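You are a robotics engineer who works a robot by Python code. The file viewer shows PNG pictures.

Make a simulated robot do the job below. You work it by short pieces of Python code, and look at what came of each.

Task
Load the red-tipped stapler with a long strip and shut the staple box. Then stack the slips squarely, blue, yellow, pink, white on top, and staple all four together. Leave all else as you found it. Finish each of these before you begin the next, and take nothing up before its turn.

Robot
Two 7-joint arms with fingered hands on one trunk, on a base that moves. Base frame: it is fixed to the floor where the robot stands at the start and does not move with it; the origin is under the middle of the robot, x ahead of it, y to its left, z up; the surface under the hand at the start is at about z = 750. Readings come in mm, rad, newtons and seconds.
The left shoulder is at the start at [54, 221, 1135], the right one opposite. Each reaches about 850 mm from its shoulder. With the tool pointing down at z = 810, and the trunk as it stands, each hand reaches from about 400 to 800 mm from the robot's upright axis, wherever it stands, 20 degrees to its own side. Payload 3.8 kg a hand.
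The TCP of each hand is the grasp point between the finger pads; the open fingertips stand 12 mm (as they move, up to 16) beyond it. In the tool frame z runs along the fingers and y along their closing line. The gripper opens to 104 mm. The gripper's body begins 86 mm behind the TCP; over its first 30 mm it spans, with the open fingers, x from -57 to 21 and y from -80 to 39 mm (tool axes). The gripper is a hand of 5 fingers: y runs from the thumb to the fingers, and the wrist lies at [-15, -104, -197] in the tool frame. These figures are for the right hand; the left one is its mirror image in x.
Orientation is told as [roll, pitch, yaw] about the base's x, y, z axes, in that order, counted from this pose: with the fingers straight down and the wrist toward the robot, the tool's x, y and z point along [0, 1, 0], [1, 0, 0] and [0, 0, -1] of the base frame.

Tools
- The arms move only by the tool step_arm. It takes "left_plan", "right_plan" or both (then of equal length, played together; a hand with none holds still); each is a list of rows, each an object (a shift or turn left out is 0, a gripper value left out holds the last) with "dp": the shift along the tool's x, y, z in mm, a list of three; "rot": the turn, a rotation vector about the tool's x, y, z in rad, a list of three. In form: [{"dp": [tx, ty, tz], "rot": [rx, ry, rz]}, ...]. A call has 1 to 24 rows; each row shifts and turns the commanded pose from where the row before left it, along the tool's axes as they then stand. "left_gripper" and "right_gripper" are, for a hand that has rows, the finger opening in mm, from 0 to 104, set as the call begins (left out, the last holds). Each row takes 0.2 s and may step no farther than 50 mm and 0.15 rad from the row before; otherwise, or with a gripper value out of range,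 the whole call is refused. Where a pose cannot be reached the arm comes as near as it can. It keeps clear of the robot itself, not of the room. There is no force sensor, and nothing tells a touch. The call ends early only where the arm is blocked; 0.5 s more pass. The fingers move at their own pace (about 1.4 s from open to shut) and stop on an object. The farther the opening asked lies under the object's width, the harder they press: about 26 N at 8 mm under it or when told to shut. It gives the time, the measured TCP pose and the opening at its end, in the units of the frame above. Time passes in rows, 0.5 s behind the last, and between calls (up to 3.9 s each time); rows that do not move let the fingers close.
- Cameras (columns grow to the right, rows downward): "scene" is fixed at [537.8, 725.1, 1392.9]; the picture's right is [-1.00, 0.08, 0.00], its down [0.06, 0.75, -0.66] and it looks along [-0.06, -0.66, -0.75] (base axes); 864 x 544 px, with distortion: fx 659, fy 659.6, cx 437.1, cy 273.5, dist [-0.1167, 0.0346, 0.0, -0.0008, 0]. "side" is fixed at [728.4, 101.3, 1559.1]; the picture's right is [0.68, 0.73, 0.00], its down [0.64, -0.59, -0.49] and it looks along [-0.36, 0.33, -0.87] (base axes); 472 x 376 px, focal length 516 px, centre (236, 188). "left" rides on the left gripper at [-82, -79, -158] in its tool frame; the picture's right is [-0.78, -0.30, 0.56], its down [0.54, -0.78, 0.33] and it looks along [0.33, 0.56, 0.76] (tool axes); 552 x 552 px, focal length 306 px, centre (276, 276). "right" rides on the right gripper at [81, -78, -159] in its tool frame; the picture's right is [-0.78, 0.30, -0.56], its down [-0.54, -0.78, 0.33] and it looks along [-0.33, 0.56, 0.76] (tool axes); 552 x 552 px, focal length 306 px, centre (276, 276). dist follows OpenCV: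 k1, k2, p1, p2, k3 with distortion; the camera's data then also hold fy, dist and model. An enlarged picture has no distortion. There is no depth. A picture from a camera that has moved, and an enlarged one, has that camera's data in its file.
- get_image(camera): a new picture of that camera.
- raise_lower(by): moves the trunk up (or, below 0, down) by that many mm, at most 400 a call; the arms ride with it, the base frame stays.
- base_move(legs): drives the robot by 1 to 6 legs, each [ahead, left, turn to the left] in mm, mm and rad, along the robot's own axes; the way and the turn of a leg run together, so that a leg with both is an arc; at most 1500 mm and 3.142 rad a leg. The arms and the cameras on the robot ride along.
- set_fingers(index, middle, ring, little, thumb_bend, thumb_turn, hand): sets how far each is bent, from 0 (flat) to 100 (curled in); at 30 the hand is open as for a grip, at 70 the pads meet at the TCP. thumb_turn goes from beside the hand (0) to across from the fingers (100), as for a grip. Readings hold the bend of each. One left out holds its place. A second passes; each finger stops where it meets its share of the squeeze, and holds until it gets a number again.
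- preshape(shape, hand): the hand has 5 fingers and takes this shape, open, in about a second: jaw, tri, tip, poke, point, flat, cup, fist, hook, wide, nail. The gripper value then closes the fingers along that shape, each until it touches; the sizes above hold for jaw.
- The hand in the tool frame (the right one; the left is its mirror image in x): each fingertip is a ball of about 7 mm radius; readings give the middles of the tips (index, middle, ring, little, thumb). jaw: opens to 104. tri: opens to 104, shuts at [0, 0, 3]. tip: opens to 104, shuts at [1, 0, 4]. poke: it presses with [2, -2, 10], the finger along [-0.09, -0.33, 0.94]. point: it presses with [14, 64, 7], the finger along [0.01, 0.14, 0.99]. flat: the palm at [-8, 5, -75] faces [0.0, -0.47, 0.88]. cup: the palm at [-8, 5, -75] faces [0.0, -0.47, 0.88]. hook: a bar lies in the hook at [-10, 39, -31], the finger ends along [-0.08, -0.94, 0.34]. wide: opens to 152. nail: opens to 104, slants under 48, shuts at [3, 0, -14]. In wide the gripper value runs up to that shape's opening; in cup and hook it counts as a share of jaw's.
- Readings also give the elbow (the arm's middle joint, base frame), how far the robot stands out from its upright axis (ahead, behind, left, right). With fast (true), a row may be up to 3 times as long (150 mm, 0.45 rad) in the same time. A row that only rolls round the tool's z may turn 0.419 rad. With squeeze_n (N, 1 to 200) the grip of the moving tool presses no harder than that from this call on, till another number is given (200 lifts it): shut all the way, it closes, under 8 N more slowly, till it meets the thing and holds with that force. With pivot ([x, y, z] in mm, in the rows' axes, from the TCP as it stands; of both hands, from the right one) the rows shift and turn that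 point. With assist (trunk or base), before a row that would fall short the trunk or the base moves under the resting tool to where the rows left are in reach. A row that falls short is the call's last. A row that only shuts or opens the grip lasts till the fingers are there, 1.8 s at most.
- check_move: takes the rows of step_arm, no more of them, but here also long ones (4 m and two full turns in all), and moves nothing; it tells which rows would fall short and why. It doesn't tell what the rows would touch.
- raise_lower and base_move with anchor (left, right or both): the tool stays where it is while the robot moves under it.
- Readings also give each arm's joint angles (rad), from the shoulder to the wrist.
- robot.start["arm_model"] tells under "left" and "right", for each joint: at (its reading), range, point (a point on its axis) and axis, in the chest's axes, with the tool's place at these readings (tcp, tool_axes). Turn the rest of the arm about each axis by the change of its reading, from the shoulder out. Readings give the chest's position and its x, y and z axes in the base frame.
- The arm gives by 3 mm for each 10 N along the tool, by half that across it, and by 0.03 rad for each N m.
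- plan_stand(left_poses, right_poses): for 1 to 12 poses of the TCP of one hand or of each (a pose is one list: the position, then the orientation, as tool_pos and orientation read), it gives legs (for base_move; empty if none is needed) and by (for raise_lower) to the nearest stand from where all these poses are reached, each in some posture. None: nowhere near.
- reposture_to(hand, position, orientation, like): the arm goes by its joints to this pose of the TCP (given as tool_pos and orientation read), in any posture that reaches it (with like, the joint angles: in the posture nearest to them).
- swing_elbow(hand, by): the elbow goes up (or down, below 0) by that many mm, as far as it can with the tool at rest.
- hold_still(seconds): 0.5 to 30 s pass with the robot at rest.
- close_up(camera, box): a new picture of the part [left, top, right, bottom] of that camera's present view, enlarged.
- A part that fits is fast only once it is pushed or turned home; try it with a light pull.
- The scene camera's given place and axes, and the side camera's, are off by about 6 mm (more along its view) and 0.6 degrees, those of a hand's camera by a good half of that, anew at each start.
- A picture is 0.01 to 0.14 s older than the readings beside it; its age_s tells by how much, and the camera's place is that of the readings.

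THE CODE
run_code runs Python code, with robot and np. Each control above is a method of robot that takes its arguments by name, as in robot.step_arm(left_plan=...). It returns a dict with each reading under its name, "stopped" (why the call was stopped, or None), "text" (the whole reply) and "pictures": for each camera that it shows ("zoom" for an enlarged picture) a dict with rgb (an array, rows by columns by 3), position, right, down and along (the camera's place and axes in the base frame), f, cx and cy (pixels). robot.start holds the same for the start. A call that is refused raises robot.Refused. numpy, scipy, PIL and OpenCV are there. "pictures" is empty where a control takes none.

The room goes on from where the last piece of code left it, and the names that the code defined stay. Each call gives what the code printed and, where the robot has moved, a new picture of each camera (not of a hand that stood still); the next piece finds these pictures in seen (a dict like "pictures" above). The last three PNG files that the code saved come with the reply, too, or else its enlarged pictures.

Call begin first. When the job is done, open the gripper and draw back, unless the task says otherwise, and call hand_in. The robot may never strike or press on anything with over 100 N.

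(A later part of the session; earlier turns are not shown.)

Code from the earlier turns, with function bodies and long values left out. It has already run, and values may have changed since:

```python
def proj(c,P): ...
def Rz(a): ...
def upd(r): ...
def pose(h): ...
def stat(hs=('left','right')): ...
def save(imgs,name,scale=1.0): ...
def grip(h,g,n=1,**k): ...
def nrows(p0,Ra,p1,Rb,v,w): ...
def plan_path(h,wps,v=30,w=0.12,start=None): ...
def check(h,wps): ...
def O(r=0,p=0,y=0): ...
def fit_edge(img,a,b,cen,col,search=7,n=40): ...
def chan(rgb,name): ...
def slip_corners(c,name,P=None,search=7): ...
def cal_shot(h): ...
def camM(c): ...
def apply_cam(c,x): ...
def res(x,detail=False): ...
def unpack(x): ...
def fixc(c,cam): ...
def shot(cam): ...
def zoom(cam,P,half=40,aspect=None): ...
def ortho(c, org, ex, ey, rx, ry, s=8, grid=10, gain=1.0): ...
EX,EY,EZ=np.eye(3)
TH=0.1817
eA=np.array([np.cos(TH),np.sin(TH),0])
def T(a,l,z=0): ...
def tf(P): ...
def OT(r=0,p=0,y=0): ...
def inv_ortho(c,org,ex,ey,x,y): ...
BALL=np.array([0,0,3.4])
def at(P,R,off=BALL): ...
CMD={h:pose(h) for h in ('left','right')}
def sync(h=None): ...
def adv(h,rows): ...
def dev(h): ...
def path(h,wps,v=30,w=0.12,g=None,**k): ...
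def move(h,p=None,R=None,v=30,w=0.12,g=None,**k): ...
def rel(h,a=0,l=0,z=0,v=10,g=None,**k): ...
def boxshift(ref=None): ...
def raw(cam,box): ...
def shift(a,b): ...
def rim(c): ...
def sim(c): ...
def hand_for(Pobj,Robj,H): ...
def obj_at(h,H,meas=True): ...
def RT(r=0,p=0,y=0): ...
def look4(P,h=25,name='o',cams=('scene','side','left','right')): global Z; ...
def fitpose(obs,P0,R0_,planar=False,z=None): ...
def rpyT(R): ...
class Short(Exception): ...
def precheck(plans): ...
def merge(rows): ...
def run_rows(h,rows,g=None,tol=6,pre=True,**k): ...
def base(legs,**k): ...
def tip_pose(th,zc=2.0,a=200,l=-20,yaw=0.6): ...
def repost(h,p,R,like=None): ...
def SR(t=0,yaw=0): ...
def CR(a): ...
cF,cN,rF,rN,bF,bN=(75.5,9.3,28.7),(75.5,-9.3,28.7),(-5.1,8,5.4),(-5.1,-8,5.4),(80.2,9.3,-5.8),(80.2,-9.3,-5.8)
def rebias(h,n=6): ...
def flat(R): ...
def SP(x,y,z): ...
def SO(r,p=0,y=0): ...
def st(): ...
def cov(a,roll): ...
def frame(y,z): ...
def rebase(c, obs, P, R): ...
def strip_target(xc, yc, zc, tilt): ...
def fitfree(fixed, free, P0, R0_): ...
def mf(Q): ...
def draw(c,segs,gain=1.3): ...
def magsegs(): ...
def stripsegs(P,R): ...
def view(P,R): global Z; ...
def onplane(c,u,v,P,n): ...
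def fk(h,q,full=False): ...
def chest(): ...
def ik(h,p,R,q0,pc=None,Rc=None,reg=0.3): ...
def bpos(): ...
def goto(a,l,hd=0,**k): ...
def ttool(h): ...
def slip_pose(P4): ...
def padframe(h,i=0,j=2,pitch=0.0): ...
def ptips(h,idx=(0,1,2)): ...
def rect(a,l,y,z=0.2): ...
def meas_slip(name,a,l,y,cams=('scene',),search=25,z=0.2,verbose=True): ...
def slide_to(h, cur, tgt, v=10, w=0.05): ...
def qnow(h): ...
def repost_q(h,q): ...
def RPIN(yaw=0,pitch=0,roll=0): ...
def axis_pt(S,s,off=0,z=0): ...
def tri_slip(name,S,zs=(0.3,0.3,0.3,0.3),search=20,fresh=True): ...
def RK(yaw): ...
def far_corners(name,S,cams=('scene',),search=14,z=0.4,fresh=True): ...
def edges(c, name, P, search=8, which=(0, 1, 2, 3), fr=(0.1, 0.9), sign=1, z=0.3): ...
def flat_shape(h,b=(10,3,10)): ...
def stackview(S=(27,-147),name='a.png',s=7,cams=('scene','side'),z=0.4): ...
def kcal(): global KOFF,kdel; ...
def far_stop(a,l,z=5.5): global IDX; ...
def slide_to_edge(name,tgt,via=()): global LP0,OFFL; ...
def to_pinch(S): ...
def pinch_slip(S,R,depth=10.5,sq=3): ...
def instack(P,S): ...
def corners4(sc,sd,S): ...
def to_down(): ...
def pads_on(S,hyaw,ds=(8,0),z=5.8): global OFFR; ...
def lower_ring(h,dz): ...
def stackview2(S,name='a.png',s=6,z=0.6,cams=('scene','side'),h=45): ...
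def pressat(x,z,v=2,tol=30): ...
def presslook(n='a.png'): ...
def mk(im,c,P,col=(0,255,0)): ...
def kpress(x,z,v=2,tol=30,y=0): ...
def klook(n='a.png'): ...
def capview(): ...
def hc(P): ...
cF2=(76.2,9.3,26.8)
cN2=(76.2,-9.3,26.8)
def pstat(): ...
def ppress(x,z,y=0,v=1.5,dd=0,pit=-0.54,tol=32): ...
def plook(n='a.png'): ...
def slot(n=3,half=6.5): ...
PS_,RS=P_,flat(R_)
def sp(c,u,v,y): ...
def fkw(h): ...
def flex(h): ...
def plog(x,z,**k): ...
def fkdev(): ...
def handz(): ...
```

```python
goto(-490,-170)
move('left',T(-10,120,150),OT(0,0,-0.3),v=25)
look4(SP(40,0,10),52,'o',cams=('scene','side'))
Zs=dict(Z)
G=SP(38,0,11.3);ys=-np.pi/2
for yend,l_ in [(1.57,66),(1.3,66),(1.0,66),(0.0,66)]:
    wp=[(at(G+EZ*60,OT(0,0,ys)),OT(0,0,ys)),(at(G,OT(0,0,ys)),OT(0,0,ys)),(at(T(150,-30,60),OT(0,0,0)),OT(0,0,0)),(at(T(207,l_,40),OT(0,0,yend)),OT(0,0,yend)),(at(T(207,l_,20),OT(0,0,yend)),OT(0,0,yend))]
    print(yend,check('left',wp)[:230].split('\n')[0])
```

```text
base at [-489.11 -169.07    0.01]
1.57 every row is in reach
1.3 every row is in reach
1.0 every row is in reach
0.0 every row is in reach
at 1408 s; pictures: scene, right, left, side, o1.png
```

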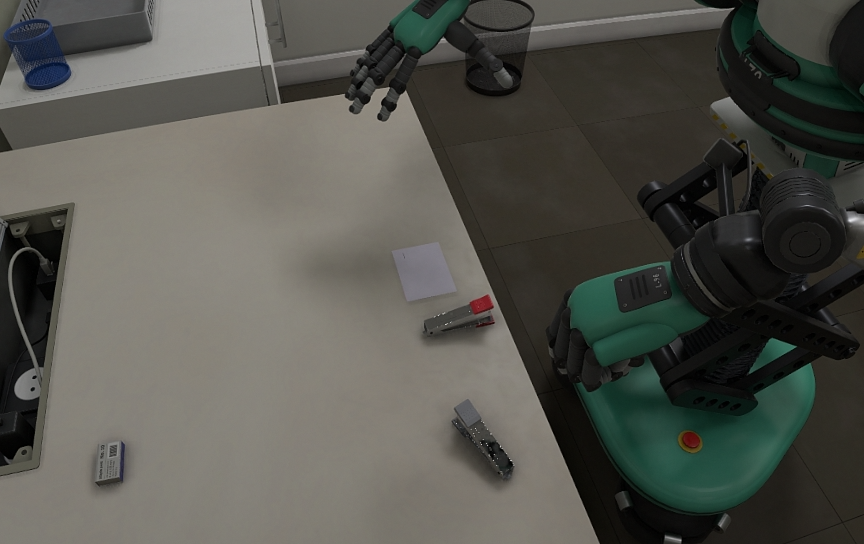

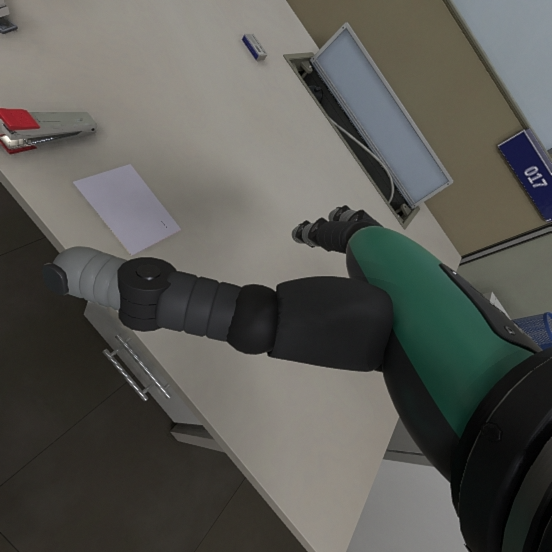

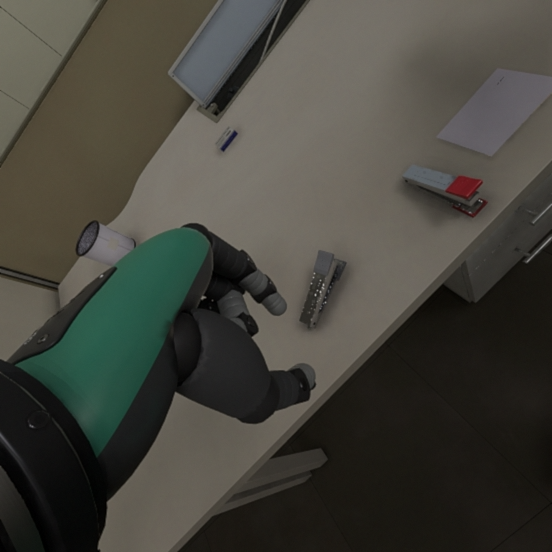

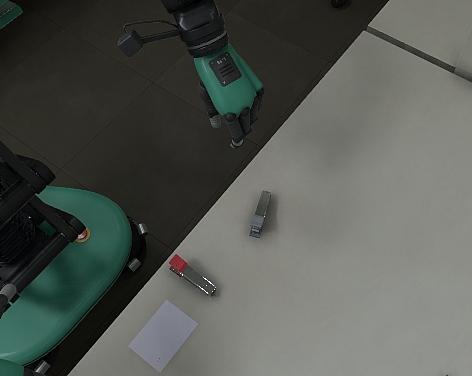

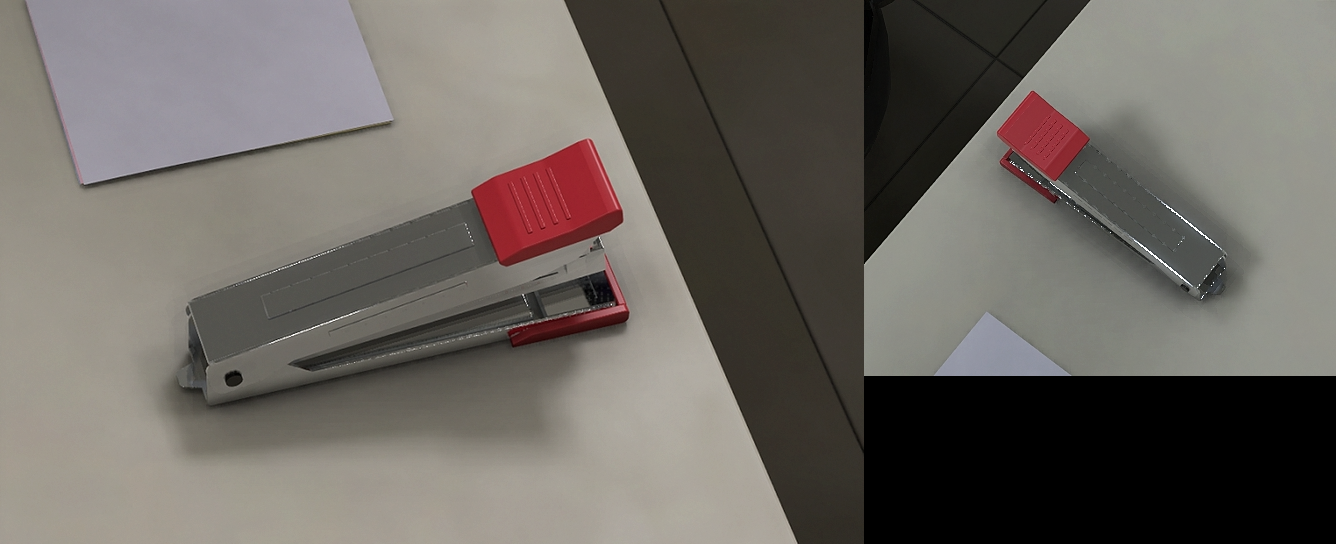

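```python
S_,D_=Zs['scene'],Zs['side']
obs=[(S_,cF2,589,139),(S_,cN2,621,210),(S_,(0,-8.6,0),233,378),(S_,rF,189,303),(S_,rN,208,362),(S_,bN,629,316),(D_,cF2,998-864,130),(D_,cN2,1031-864,91),(D_,bF,1001-864,161),(D_,(0,8.6,0),1184-864,288)]
P_,R_,e=fitpose(obs,PS_,RS,planar=True);print(tf(P_),rpyT(R_),e)
PS_,RS=P_,flat(R_)
yS=np.arctan2((Rz(-TH)@RS)[1,0],(Rz(-TH)@RS)[0,0])%(2*np.pi)
ys=yS-np.pi-np.pi/2;Rl=OT(0,0,ys);G=SP(38,0,11.8);print(ys,tf(G))
print(ttool('left')[[0,4]],BALL)
path('left',[(at(G+[0,0,100],Rl),Rl),(at(G+[0,0,35],Rl),Rl)],v=25,w=0.1)
rebias('left',6)
move('left',at(G,Rl),Rl,v=4);st()
look4(G,45,'o',cams=('side','left'))
```

```text
[ 94.37 -61.16   8.99] [-0.   -0.   -3.14] 0.801670672269025
-1.5678173931581951 [ 56.37 -61.27  20.79]
[[  0.3  25.    3.4]
 [  0.2 -25.9   3.4]] [0.  0.  3.4]
rebias left [-0.47  0.41 -0.21]
R [array([  1.91, 227.38, 149.4 ]), array([148.38, 190.9 , 197.44])] 144.2 L [array([36.73, 25.26, 11.08]), array([ 36.89, -25.64,  11.14])] 34.6
at 1418 s; pictures: scene, left, side, o1.png
```

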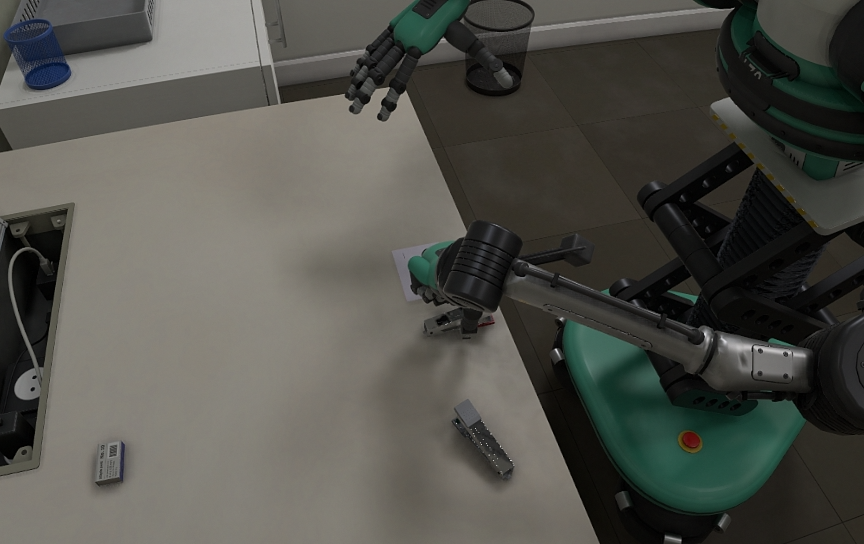

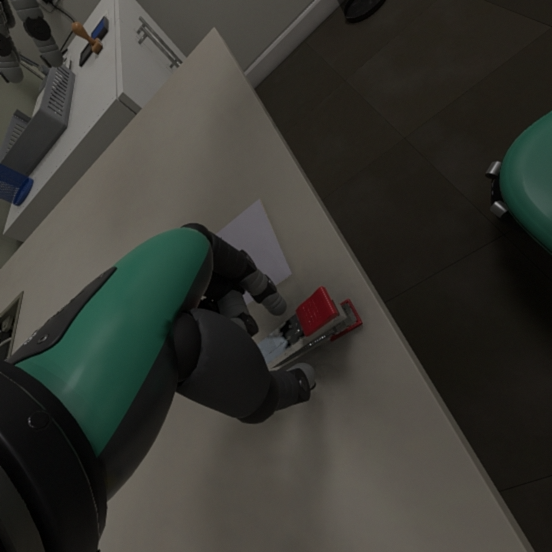

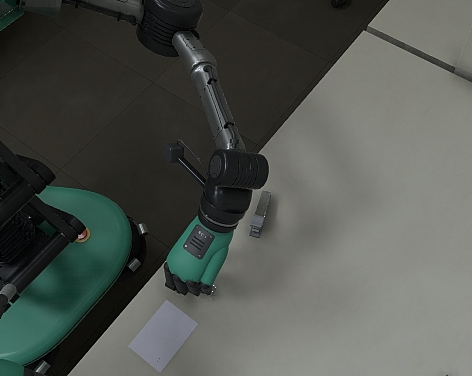

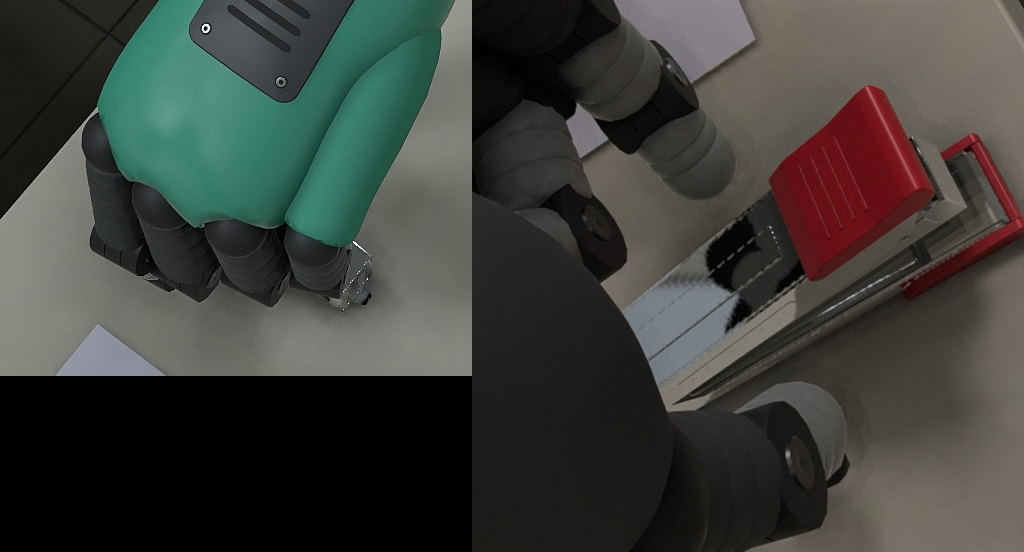

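```python
rel('left',a=-1,v=1)
grip('left',0,6,squeeze_n=5);st()
grip('left',0,3,squeeze_n=10);st()
pl,Rl_=pose('left');HST=(Rl_.T@(PS_-pl),Rl_.T@RS)
rel('left',z=10,v=2.5);st()
Z={'left':zoom('left',G+EZ*10,50,1.0),'scene':zoom('scene',G+EZ*10,50)}
save([np.clip(Z['scene']['rgb']*1.3,0,255),np.clip(Z['left']['rgb']*1.6,0,255)],'a.png')
Po,Ro=obj_at('left',HST)
for c in Z: print(c,{n:proj(Z[c],Po+Ro@np.array(x)).round(0).tolist() for n,x in dict(cF=cF2,cN=cN2,bF=bF,bN=bN,rN=rN,rF=rF,pin=(0,-8.6,0)).items()})
```

```text
R [array([  1.91, 227.38, 149.4 ]), array([148.38, 190.9 , 197.44])] 144.2 L [array([38.9 , 12.32, 11.4 ]), array([ 38.03, -14.78,  11.92])] 12.1
R [array([  1.91, 227.38, 149.4 ]), array([148.38, 190.9 , 197.44])] 144.2 L [array([37.7 , 11.72, 11.  ]), array([ 39.53, -14.37,  12.13])] 11.2
R [array([  1.91, 227.38, 149.4 ]), array([148.38, 190.9 , 197.44])] 144.2 L [array([38.42, 13.94, 22.02]), array([ 40.25, -12.16,  23.1 ])] 10.9
left {'cF': [388.0, 83.0], 'cN': [434.0, 177.0], 'bF': [484.0, 128.0], 'bN': [529.0, 213.0], 'rN': [129.0, 409.0], 'rF': [110.0, 335.0], 'pin': [166.0, 403.0]}
scene {'cF': [618.0, 129.0], 'cN': [650.0, 203.0], 'bF': [628.0, 234.0], 'bN': [658.0, 308.0], 'rN': [221.0, 361.0], 'rF': [199.0, 294.0], 'pin': [249.0, 375.0]}
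at 1422 s; pictures: scene, left, side, a.png
```

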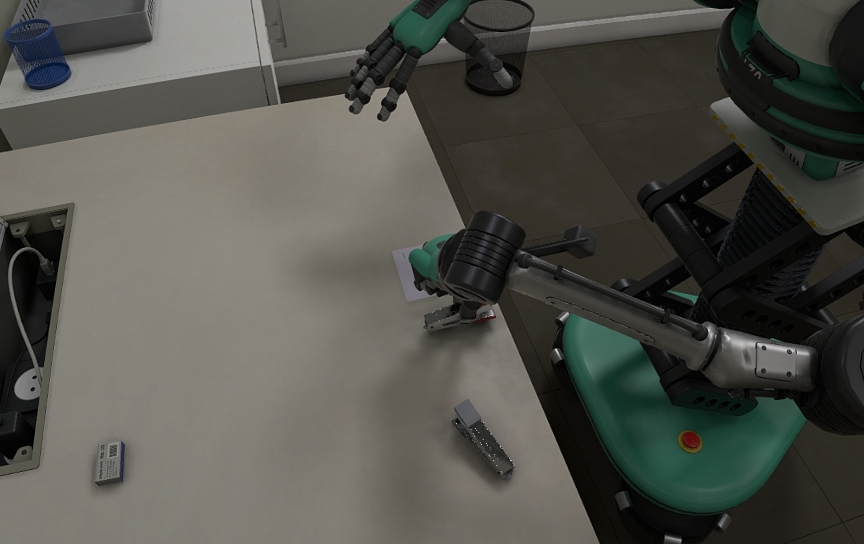

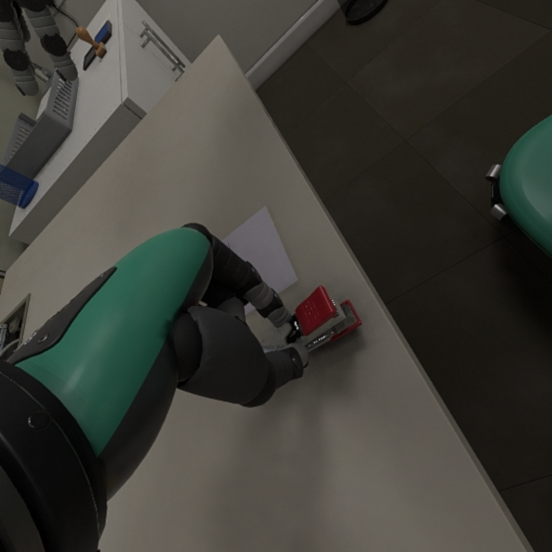

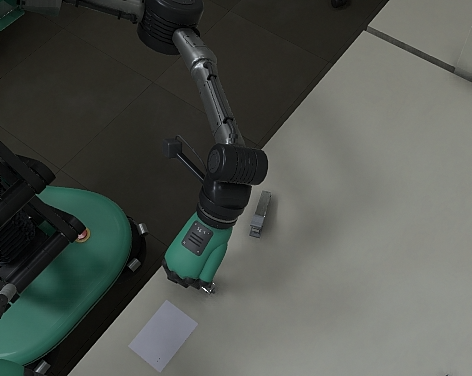

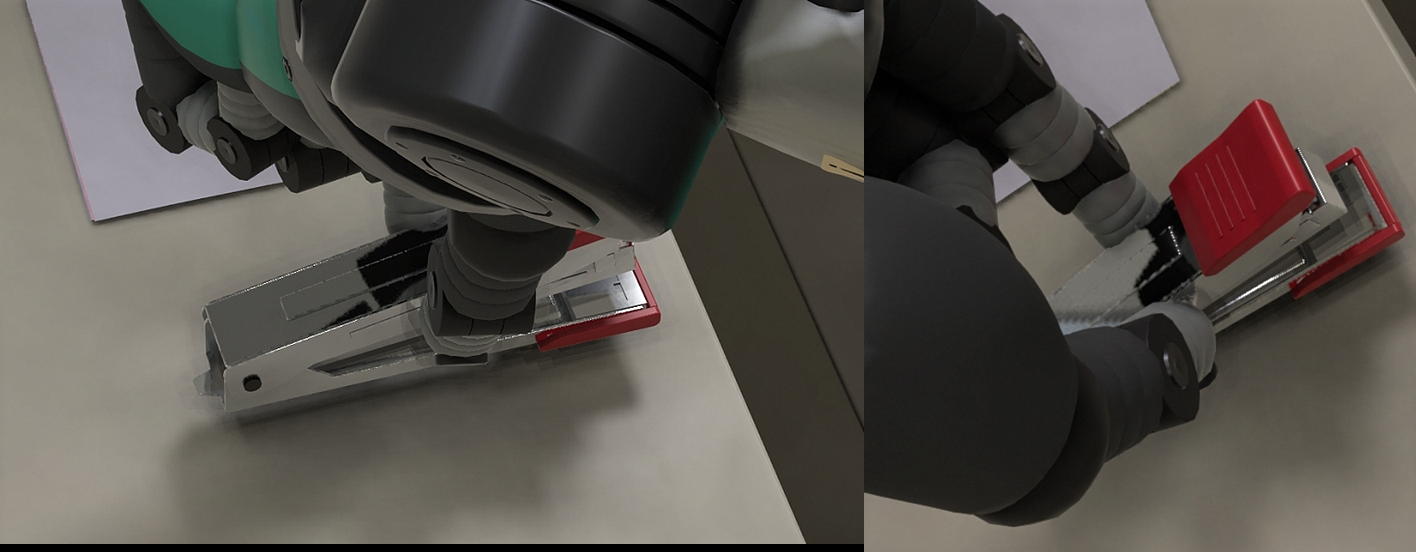

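```python
S_,L_=Z['scene'],Z['left']
obs=[(S_,(0,-8.6,0),252,382),(S_,rN,224,366),(S_,rF,206,304),(S_,bN,661,316),(L_,cF2,1260-864,100),(L_,cN2,1311-864,192),(L_,bF,1358-864,149),(L_,bN,1405-864,235)]
P_,R_,e=fitpose(obs,Po,Ro);print(tf(P_),rpyT(R_),e)
pl,Rl_=CMD['left'];HST=(Rl_.T@(P_-pl),Rl_.T@R_)
def sat(ca,cl,yaw,h):
    R=Rz(TH+yaw);return hand_for(T(ca,cl,9+h)-38*R[:,0],R,HST)
wps=[sat(130,-55,np.pi,12),sat(170,-35,np.pi+0.8,12),sat(195,0,np.pi+1.6,12),sat(205,35,np.pi+2.4,12),sat(207,66,2*np.pi-0.1,12)]
print(check('left',wps+[sat(207,66,-0.1,-1)])[:200])
path('left',wps,v=12,w=0.07);st()
look4(T(207,66,22),55,'o',cams=('scene','side','left'))
Po,Ro=obj_at('left',HST)
for c in Z: print(c,{n:proj(Z[c],Po+Ro@np.array(x)).round(0).tolist() for n,x in dict(cF=cF2,cN=cN2,bF=bF,bN=bN,rN=rN,rF=rF,pinF=(0,8.6,0)).items()})
```

```text
[ 93.76 -59.38  22.59] [-0.02  0.02 -3.14] 1.2661015968858846
every row is in reach
left fingertips at the last pose, as now bent (base frame): [[591.0, 413.0, 766.0], [582.0, 396.0, 828.0], [565.0, 392.0, 834.0], [553.0, 389.0, 839.0], [594.0, 387.0, 767.0]]
R [array([  1.77, 227.71, 149.3 ]), array([148.24, 191.23, 197.34])] 144.2 L [array([-114.64, -139.76,   21.12]), array([-111.67, -113.83,   20.73])] 9.7
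scene {'cF': [240.0, 269.0], 'cN': [237.0, 187.0], 'bF': [242.0, 347.0], 'bN': [239.0, 267.0], 'rN': [636.0, 188.0], 'rF': [645.0, 256.0], 'pinF': [622.0, 274.0]}
side {'cF': [348.0, 218.0], 'cN': [314.0, 257.0], 'bF': [342.0, 258.0], 'bN': [309.0, 296.0], 'rN': [124.0, 126.0], 'rF': [153.0, 95.0], 'pinF': [164.0, 109.0]}
left {'cF': [366.0, 105.0], 'cN': [409.0, 196.0], 'bF': [455.0, 150.0], 'bN': [497.0, 232.0], 'rN': [110.0, 411.0], 'rF': [93.0, 339.0], 'pinF': [126.0, 330.0]}
at 1434 s; pictures: scene, left, side, o1.png, o2.png
```

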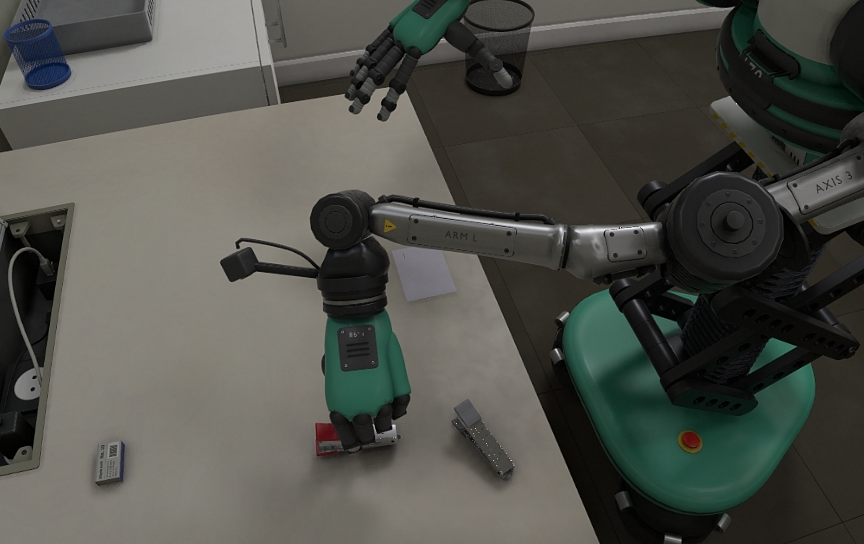

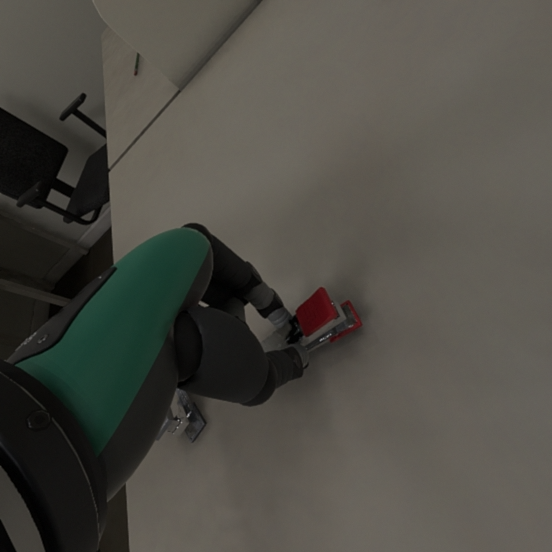

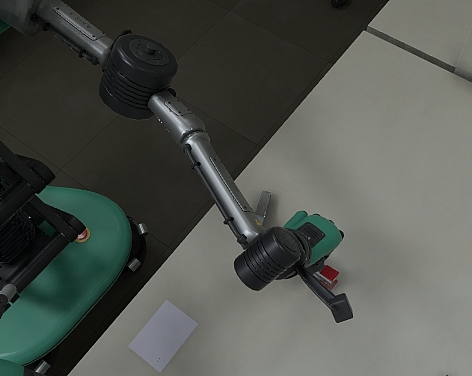

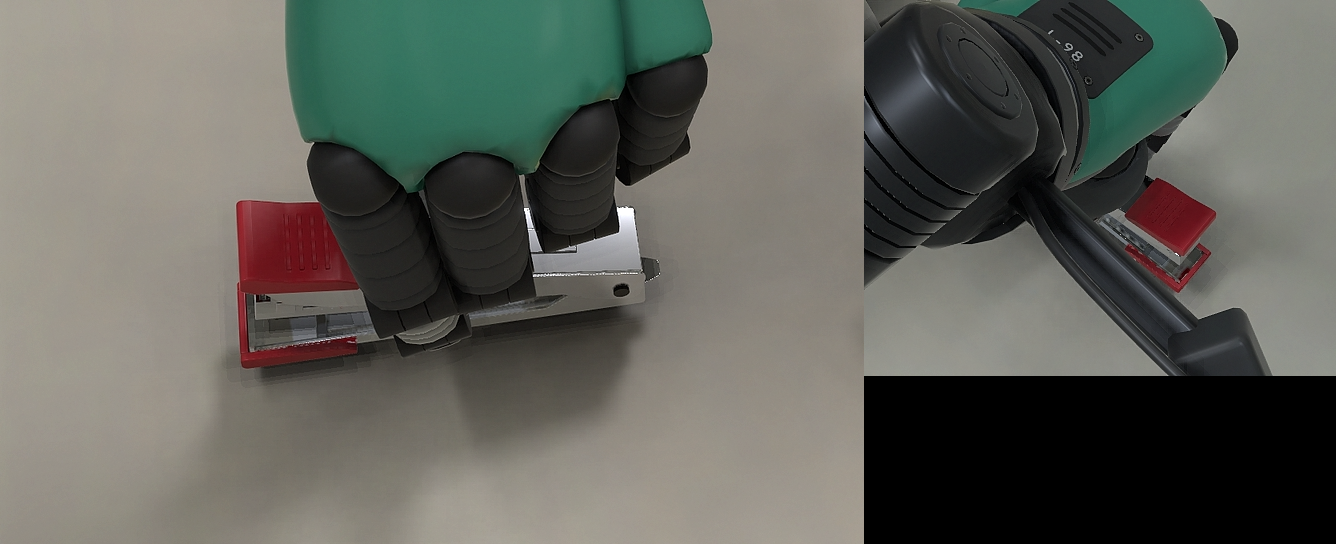

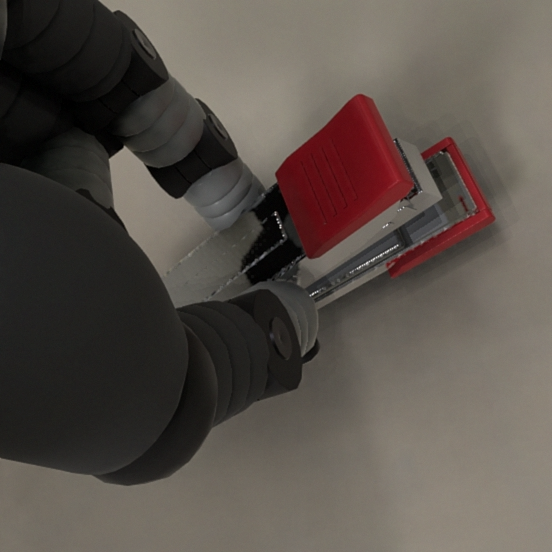

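```python
S_,D_,L_=Z['scene'],Z['side'],Z['left']
obs=[(S_,cF2,241,283),(S_,cN2,238,202),(S_,bF,243,364),(S_,bN,240,284),(S_,rN,634,208),(S_,rF,641,272),(S_,(0,8.6,0),621,290),(D_,cF2,1216-864,213),(D_,cN2,1185-864,253),(D_,bF,1211-864,252),(D_,bN,1178-864,291),(L_,cF2,364,95),(L_,cN2,412,186),(L_,bF,452,139),(L_,bN,494,220)]
P_,R_,e=fitpose(obs,Po,Ro);print(tf(P_),rpyT(R_),e,dev('left'))
h=(P_+38*R_[:,0])[2]-759;print('height',h)
rel('left',z=-(h-3),v=2.5)
rel('left',z=-4,v=1.2);print(dev('left'))
look4(T(207,68,12),50,'o',cams=('scene','left'))
```

```text
[169.3   71.29  19.07] [ 0.02 -0.   -0.1 ] 0.8898287757385431 (array([-0.56, -1.69, -0.35]), array([ 6.85, -0.7 , -1.89]))
height 10.129906240931291
(array([-0.22,  0.18,  1.38]), array([ 6.75, -1.69,  0.08]))
at 1436 s; pictures: scene, left, side, o1.png
```

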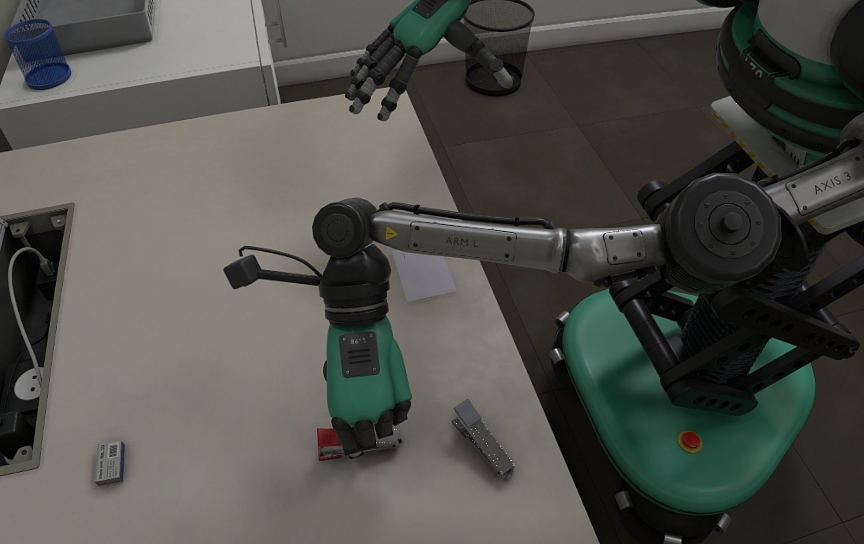

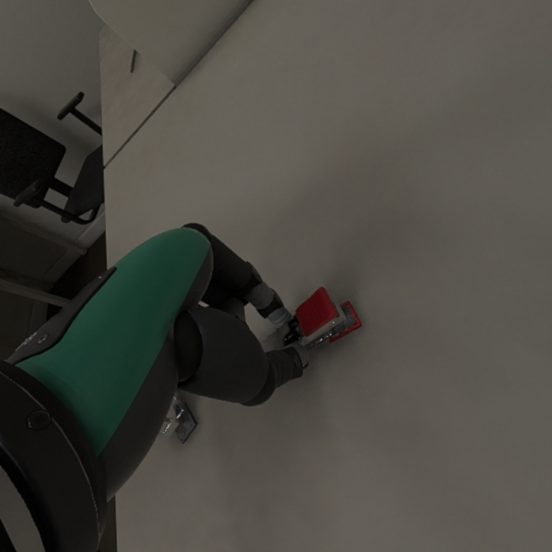

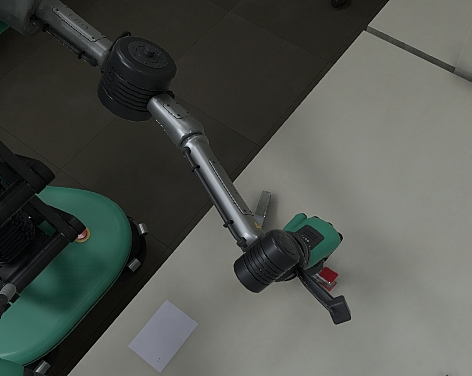

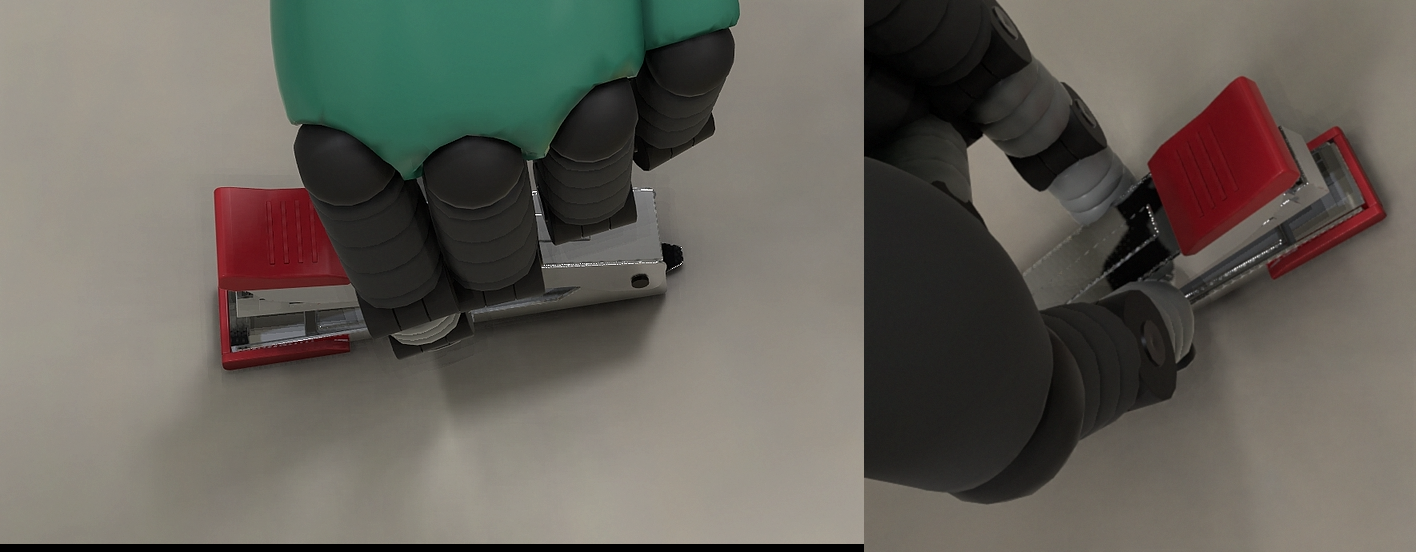

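```python
rel('left',z=-0.7,v=1)
grip('left',38,6,squeeze_n=4)
rel('left',z=55,v=8);rel('left',z=70,v=20)
path('left',[(T(120,100,160),OT(0,0,0.6)),(T(-20,200,190),OT(0,0,-0.2))],v=25,w=0.1)
def g_(c,k=1.3): return np.clip(c['rgb']*k,0,255)
save([g_(zoom('scene',T(207,68,12),45)),g_(zoom('side',T(207,68,12),55,1.0),1.2)],'a.png')
cb=zoom('scene',T(467,24,6),28);cg=zoom('scene',T(77,100,12),55)
save([g_(cb),g_(cg)],'b.png',0.8)
now=fixc(robot.get_image(camera='scene')['pictures']['scene'],'scene')['rgb'].astype(float);st0=robot.start['pictures']['scene']['rgb'].astype(float)
save([np.clip(st0*1.3,0,255),np.clip(now*1.3,0,255)],'c.png',0.85)
```

```text
left off by [-2.64 -2.22  1.6 ] [ 5.09 -5.11  2.31]
at 1446 s; pictures: scene, left, side, a.png, b.png, c.png
```

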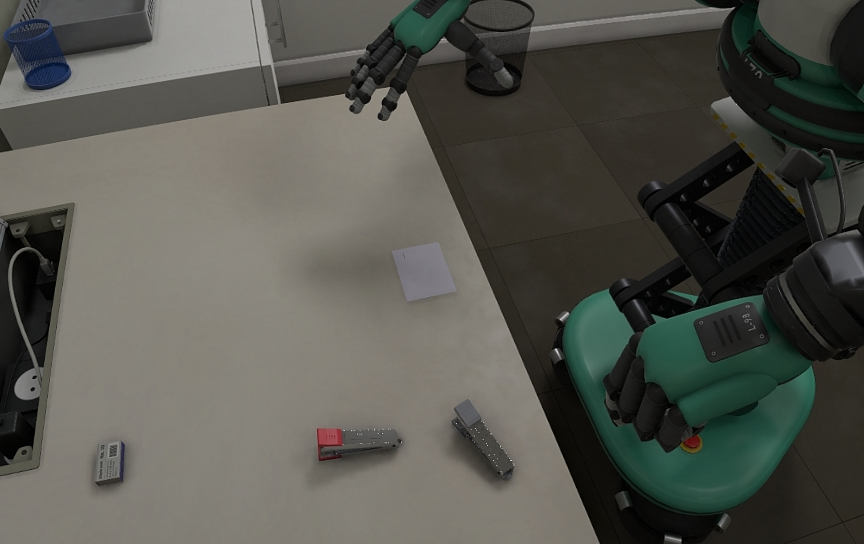

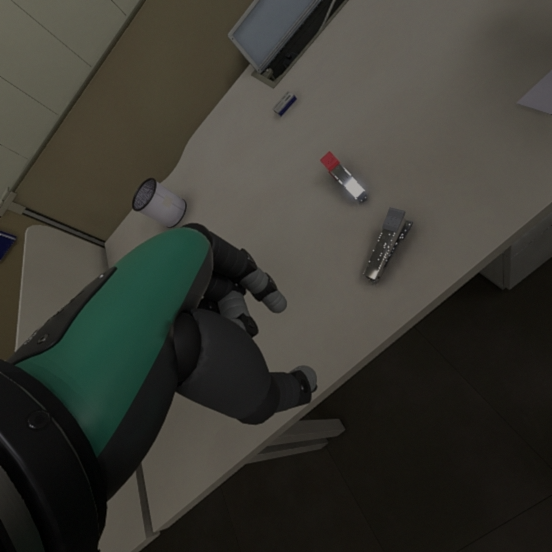

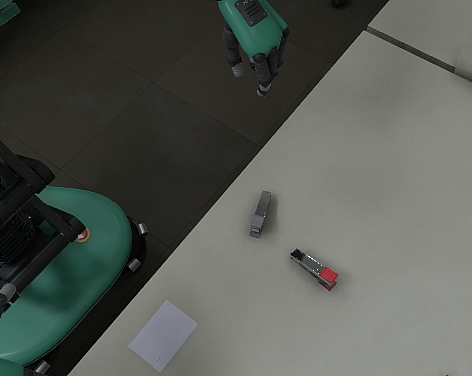

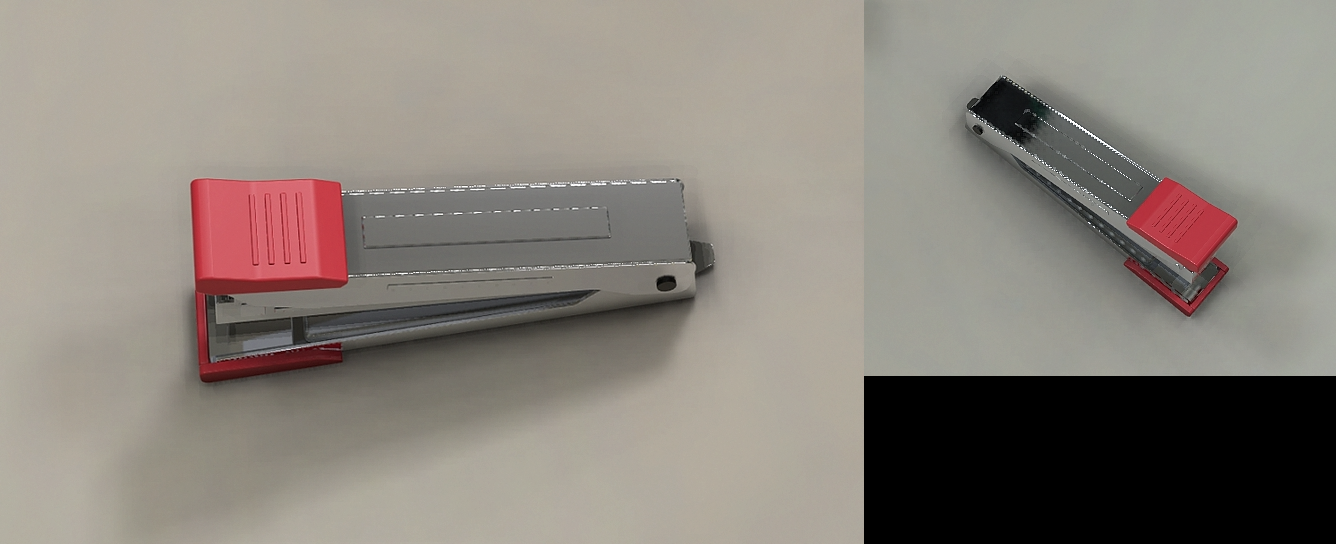

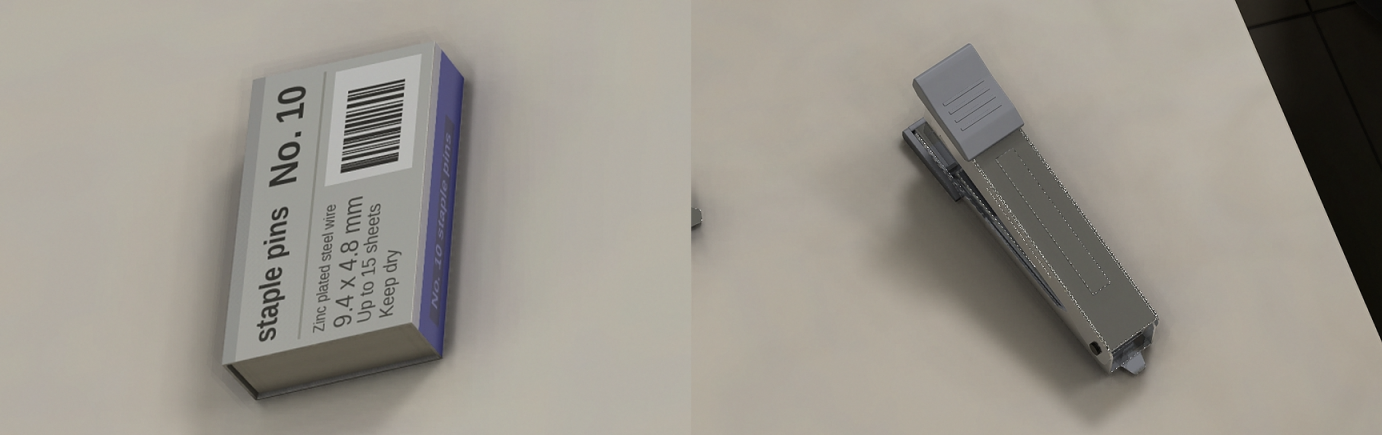

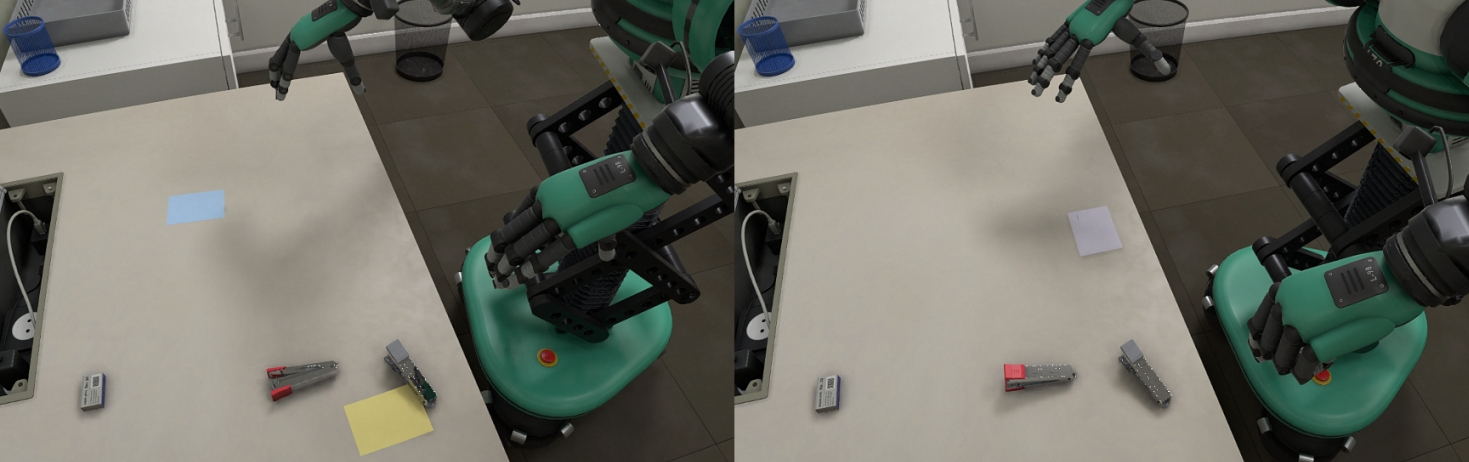

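```python
goto(-640,-100)
for h in ('left','right'):
    run_rows(h,[{'dp':[0,0,0]}],squeeze_n=20)
    upd(robot.preshape(shape='jaw',hand=h));sync(h)
    grip(h,104,6)
upd(robot.hold_still(seconds=2))
stat()
stackview2((77,-158))
```

```text
base at [-639.8   -98.88    0.  ]
left [182.6, 528.1, 941.4] [0.003, -0.002, -0.02] gap 103.6 jaw [30.0, 30.0, 30.0, 30.0, 30.0, 97.0] q [1.114, 1.777, -0.724, 2.142, 1.606, -1.009, 0.265] elb [-245.1, 593.7, 1113.1]
right [323.5, 19.9, 901.0] [0.001, 0.001, 0.582] gap 98.2 jaw [33.0, 30.0, 30.0, 31.0, 33.0, 97.0] q [1.82, 1.145, -1.494, 2.154, 1.232, -1.119, 0.689] elb [96.7, -342.2, 1074.6]
base [-211.2, 83.7, 0.183] chest [-173.6, 89.7, 1079.3] t 1455.9
at 1456 s; pictures: scene, right, left, side, a.png
```

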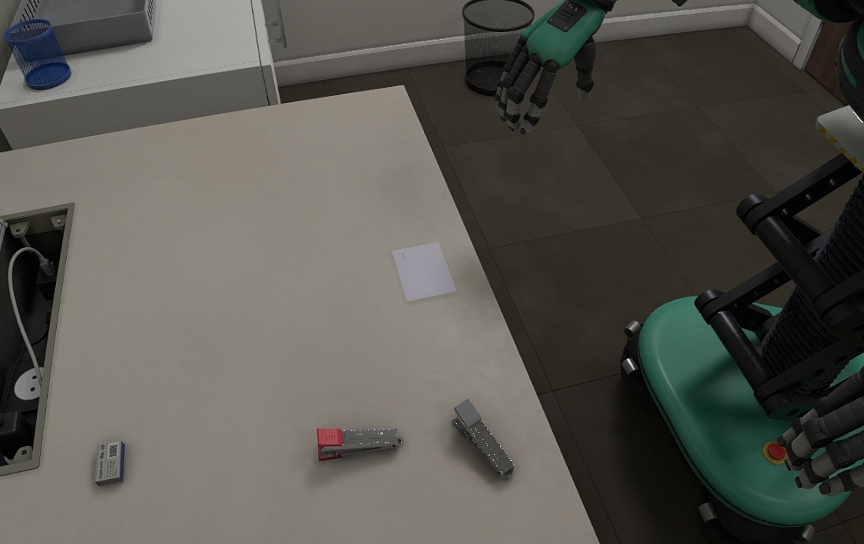

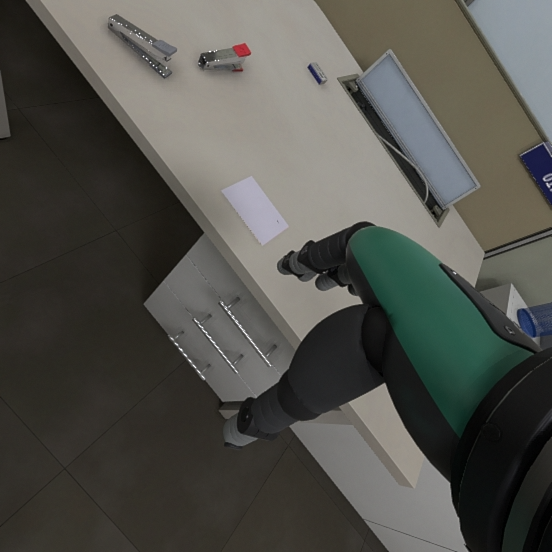

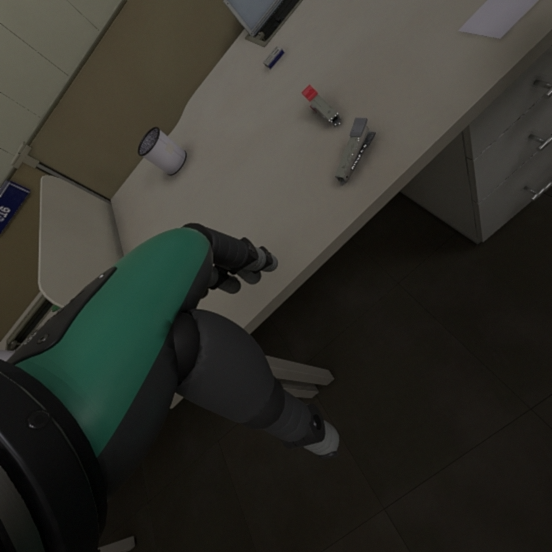

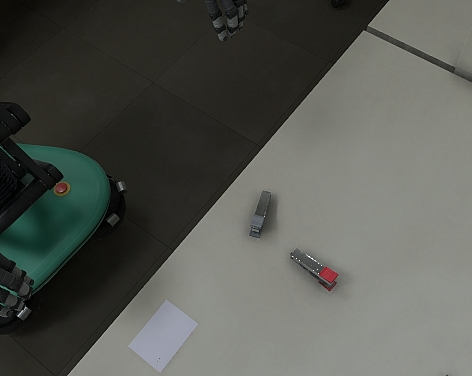

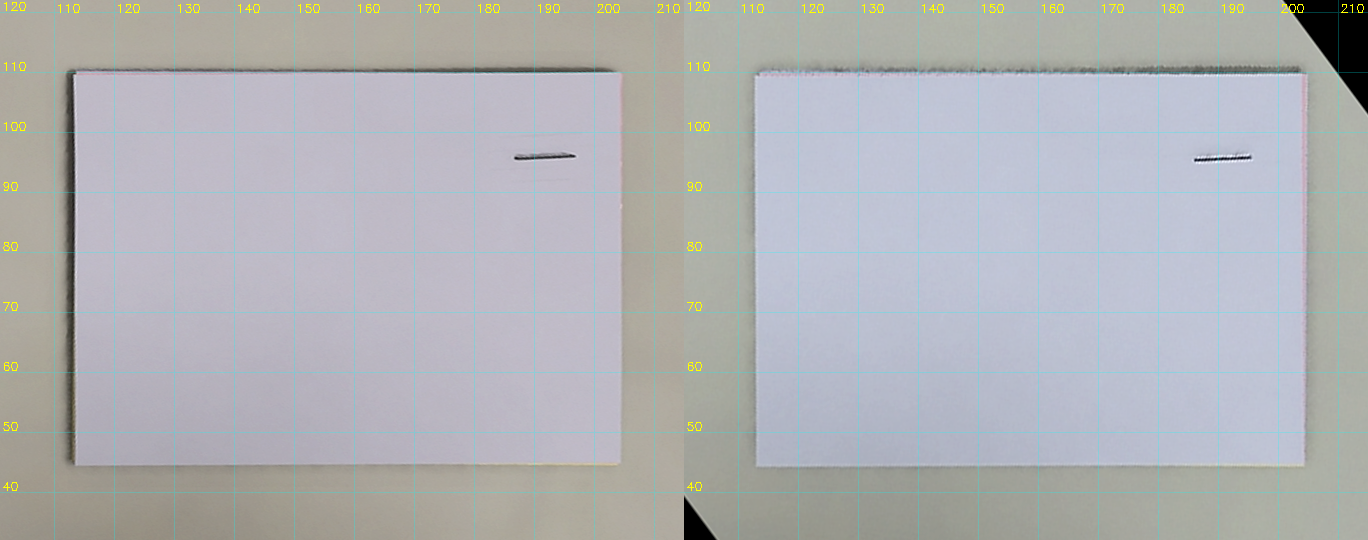

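Request:
hand_in()

```text
Handed in.
```

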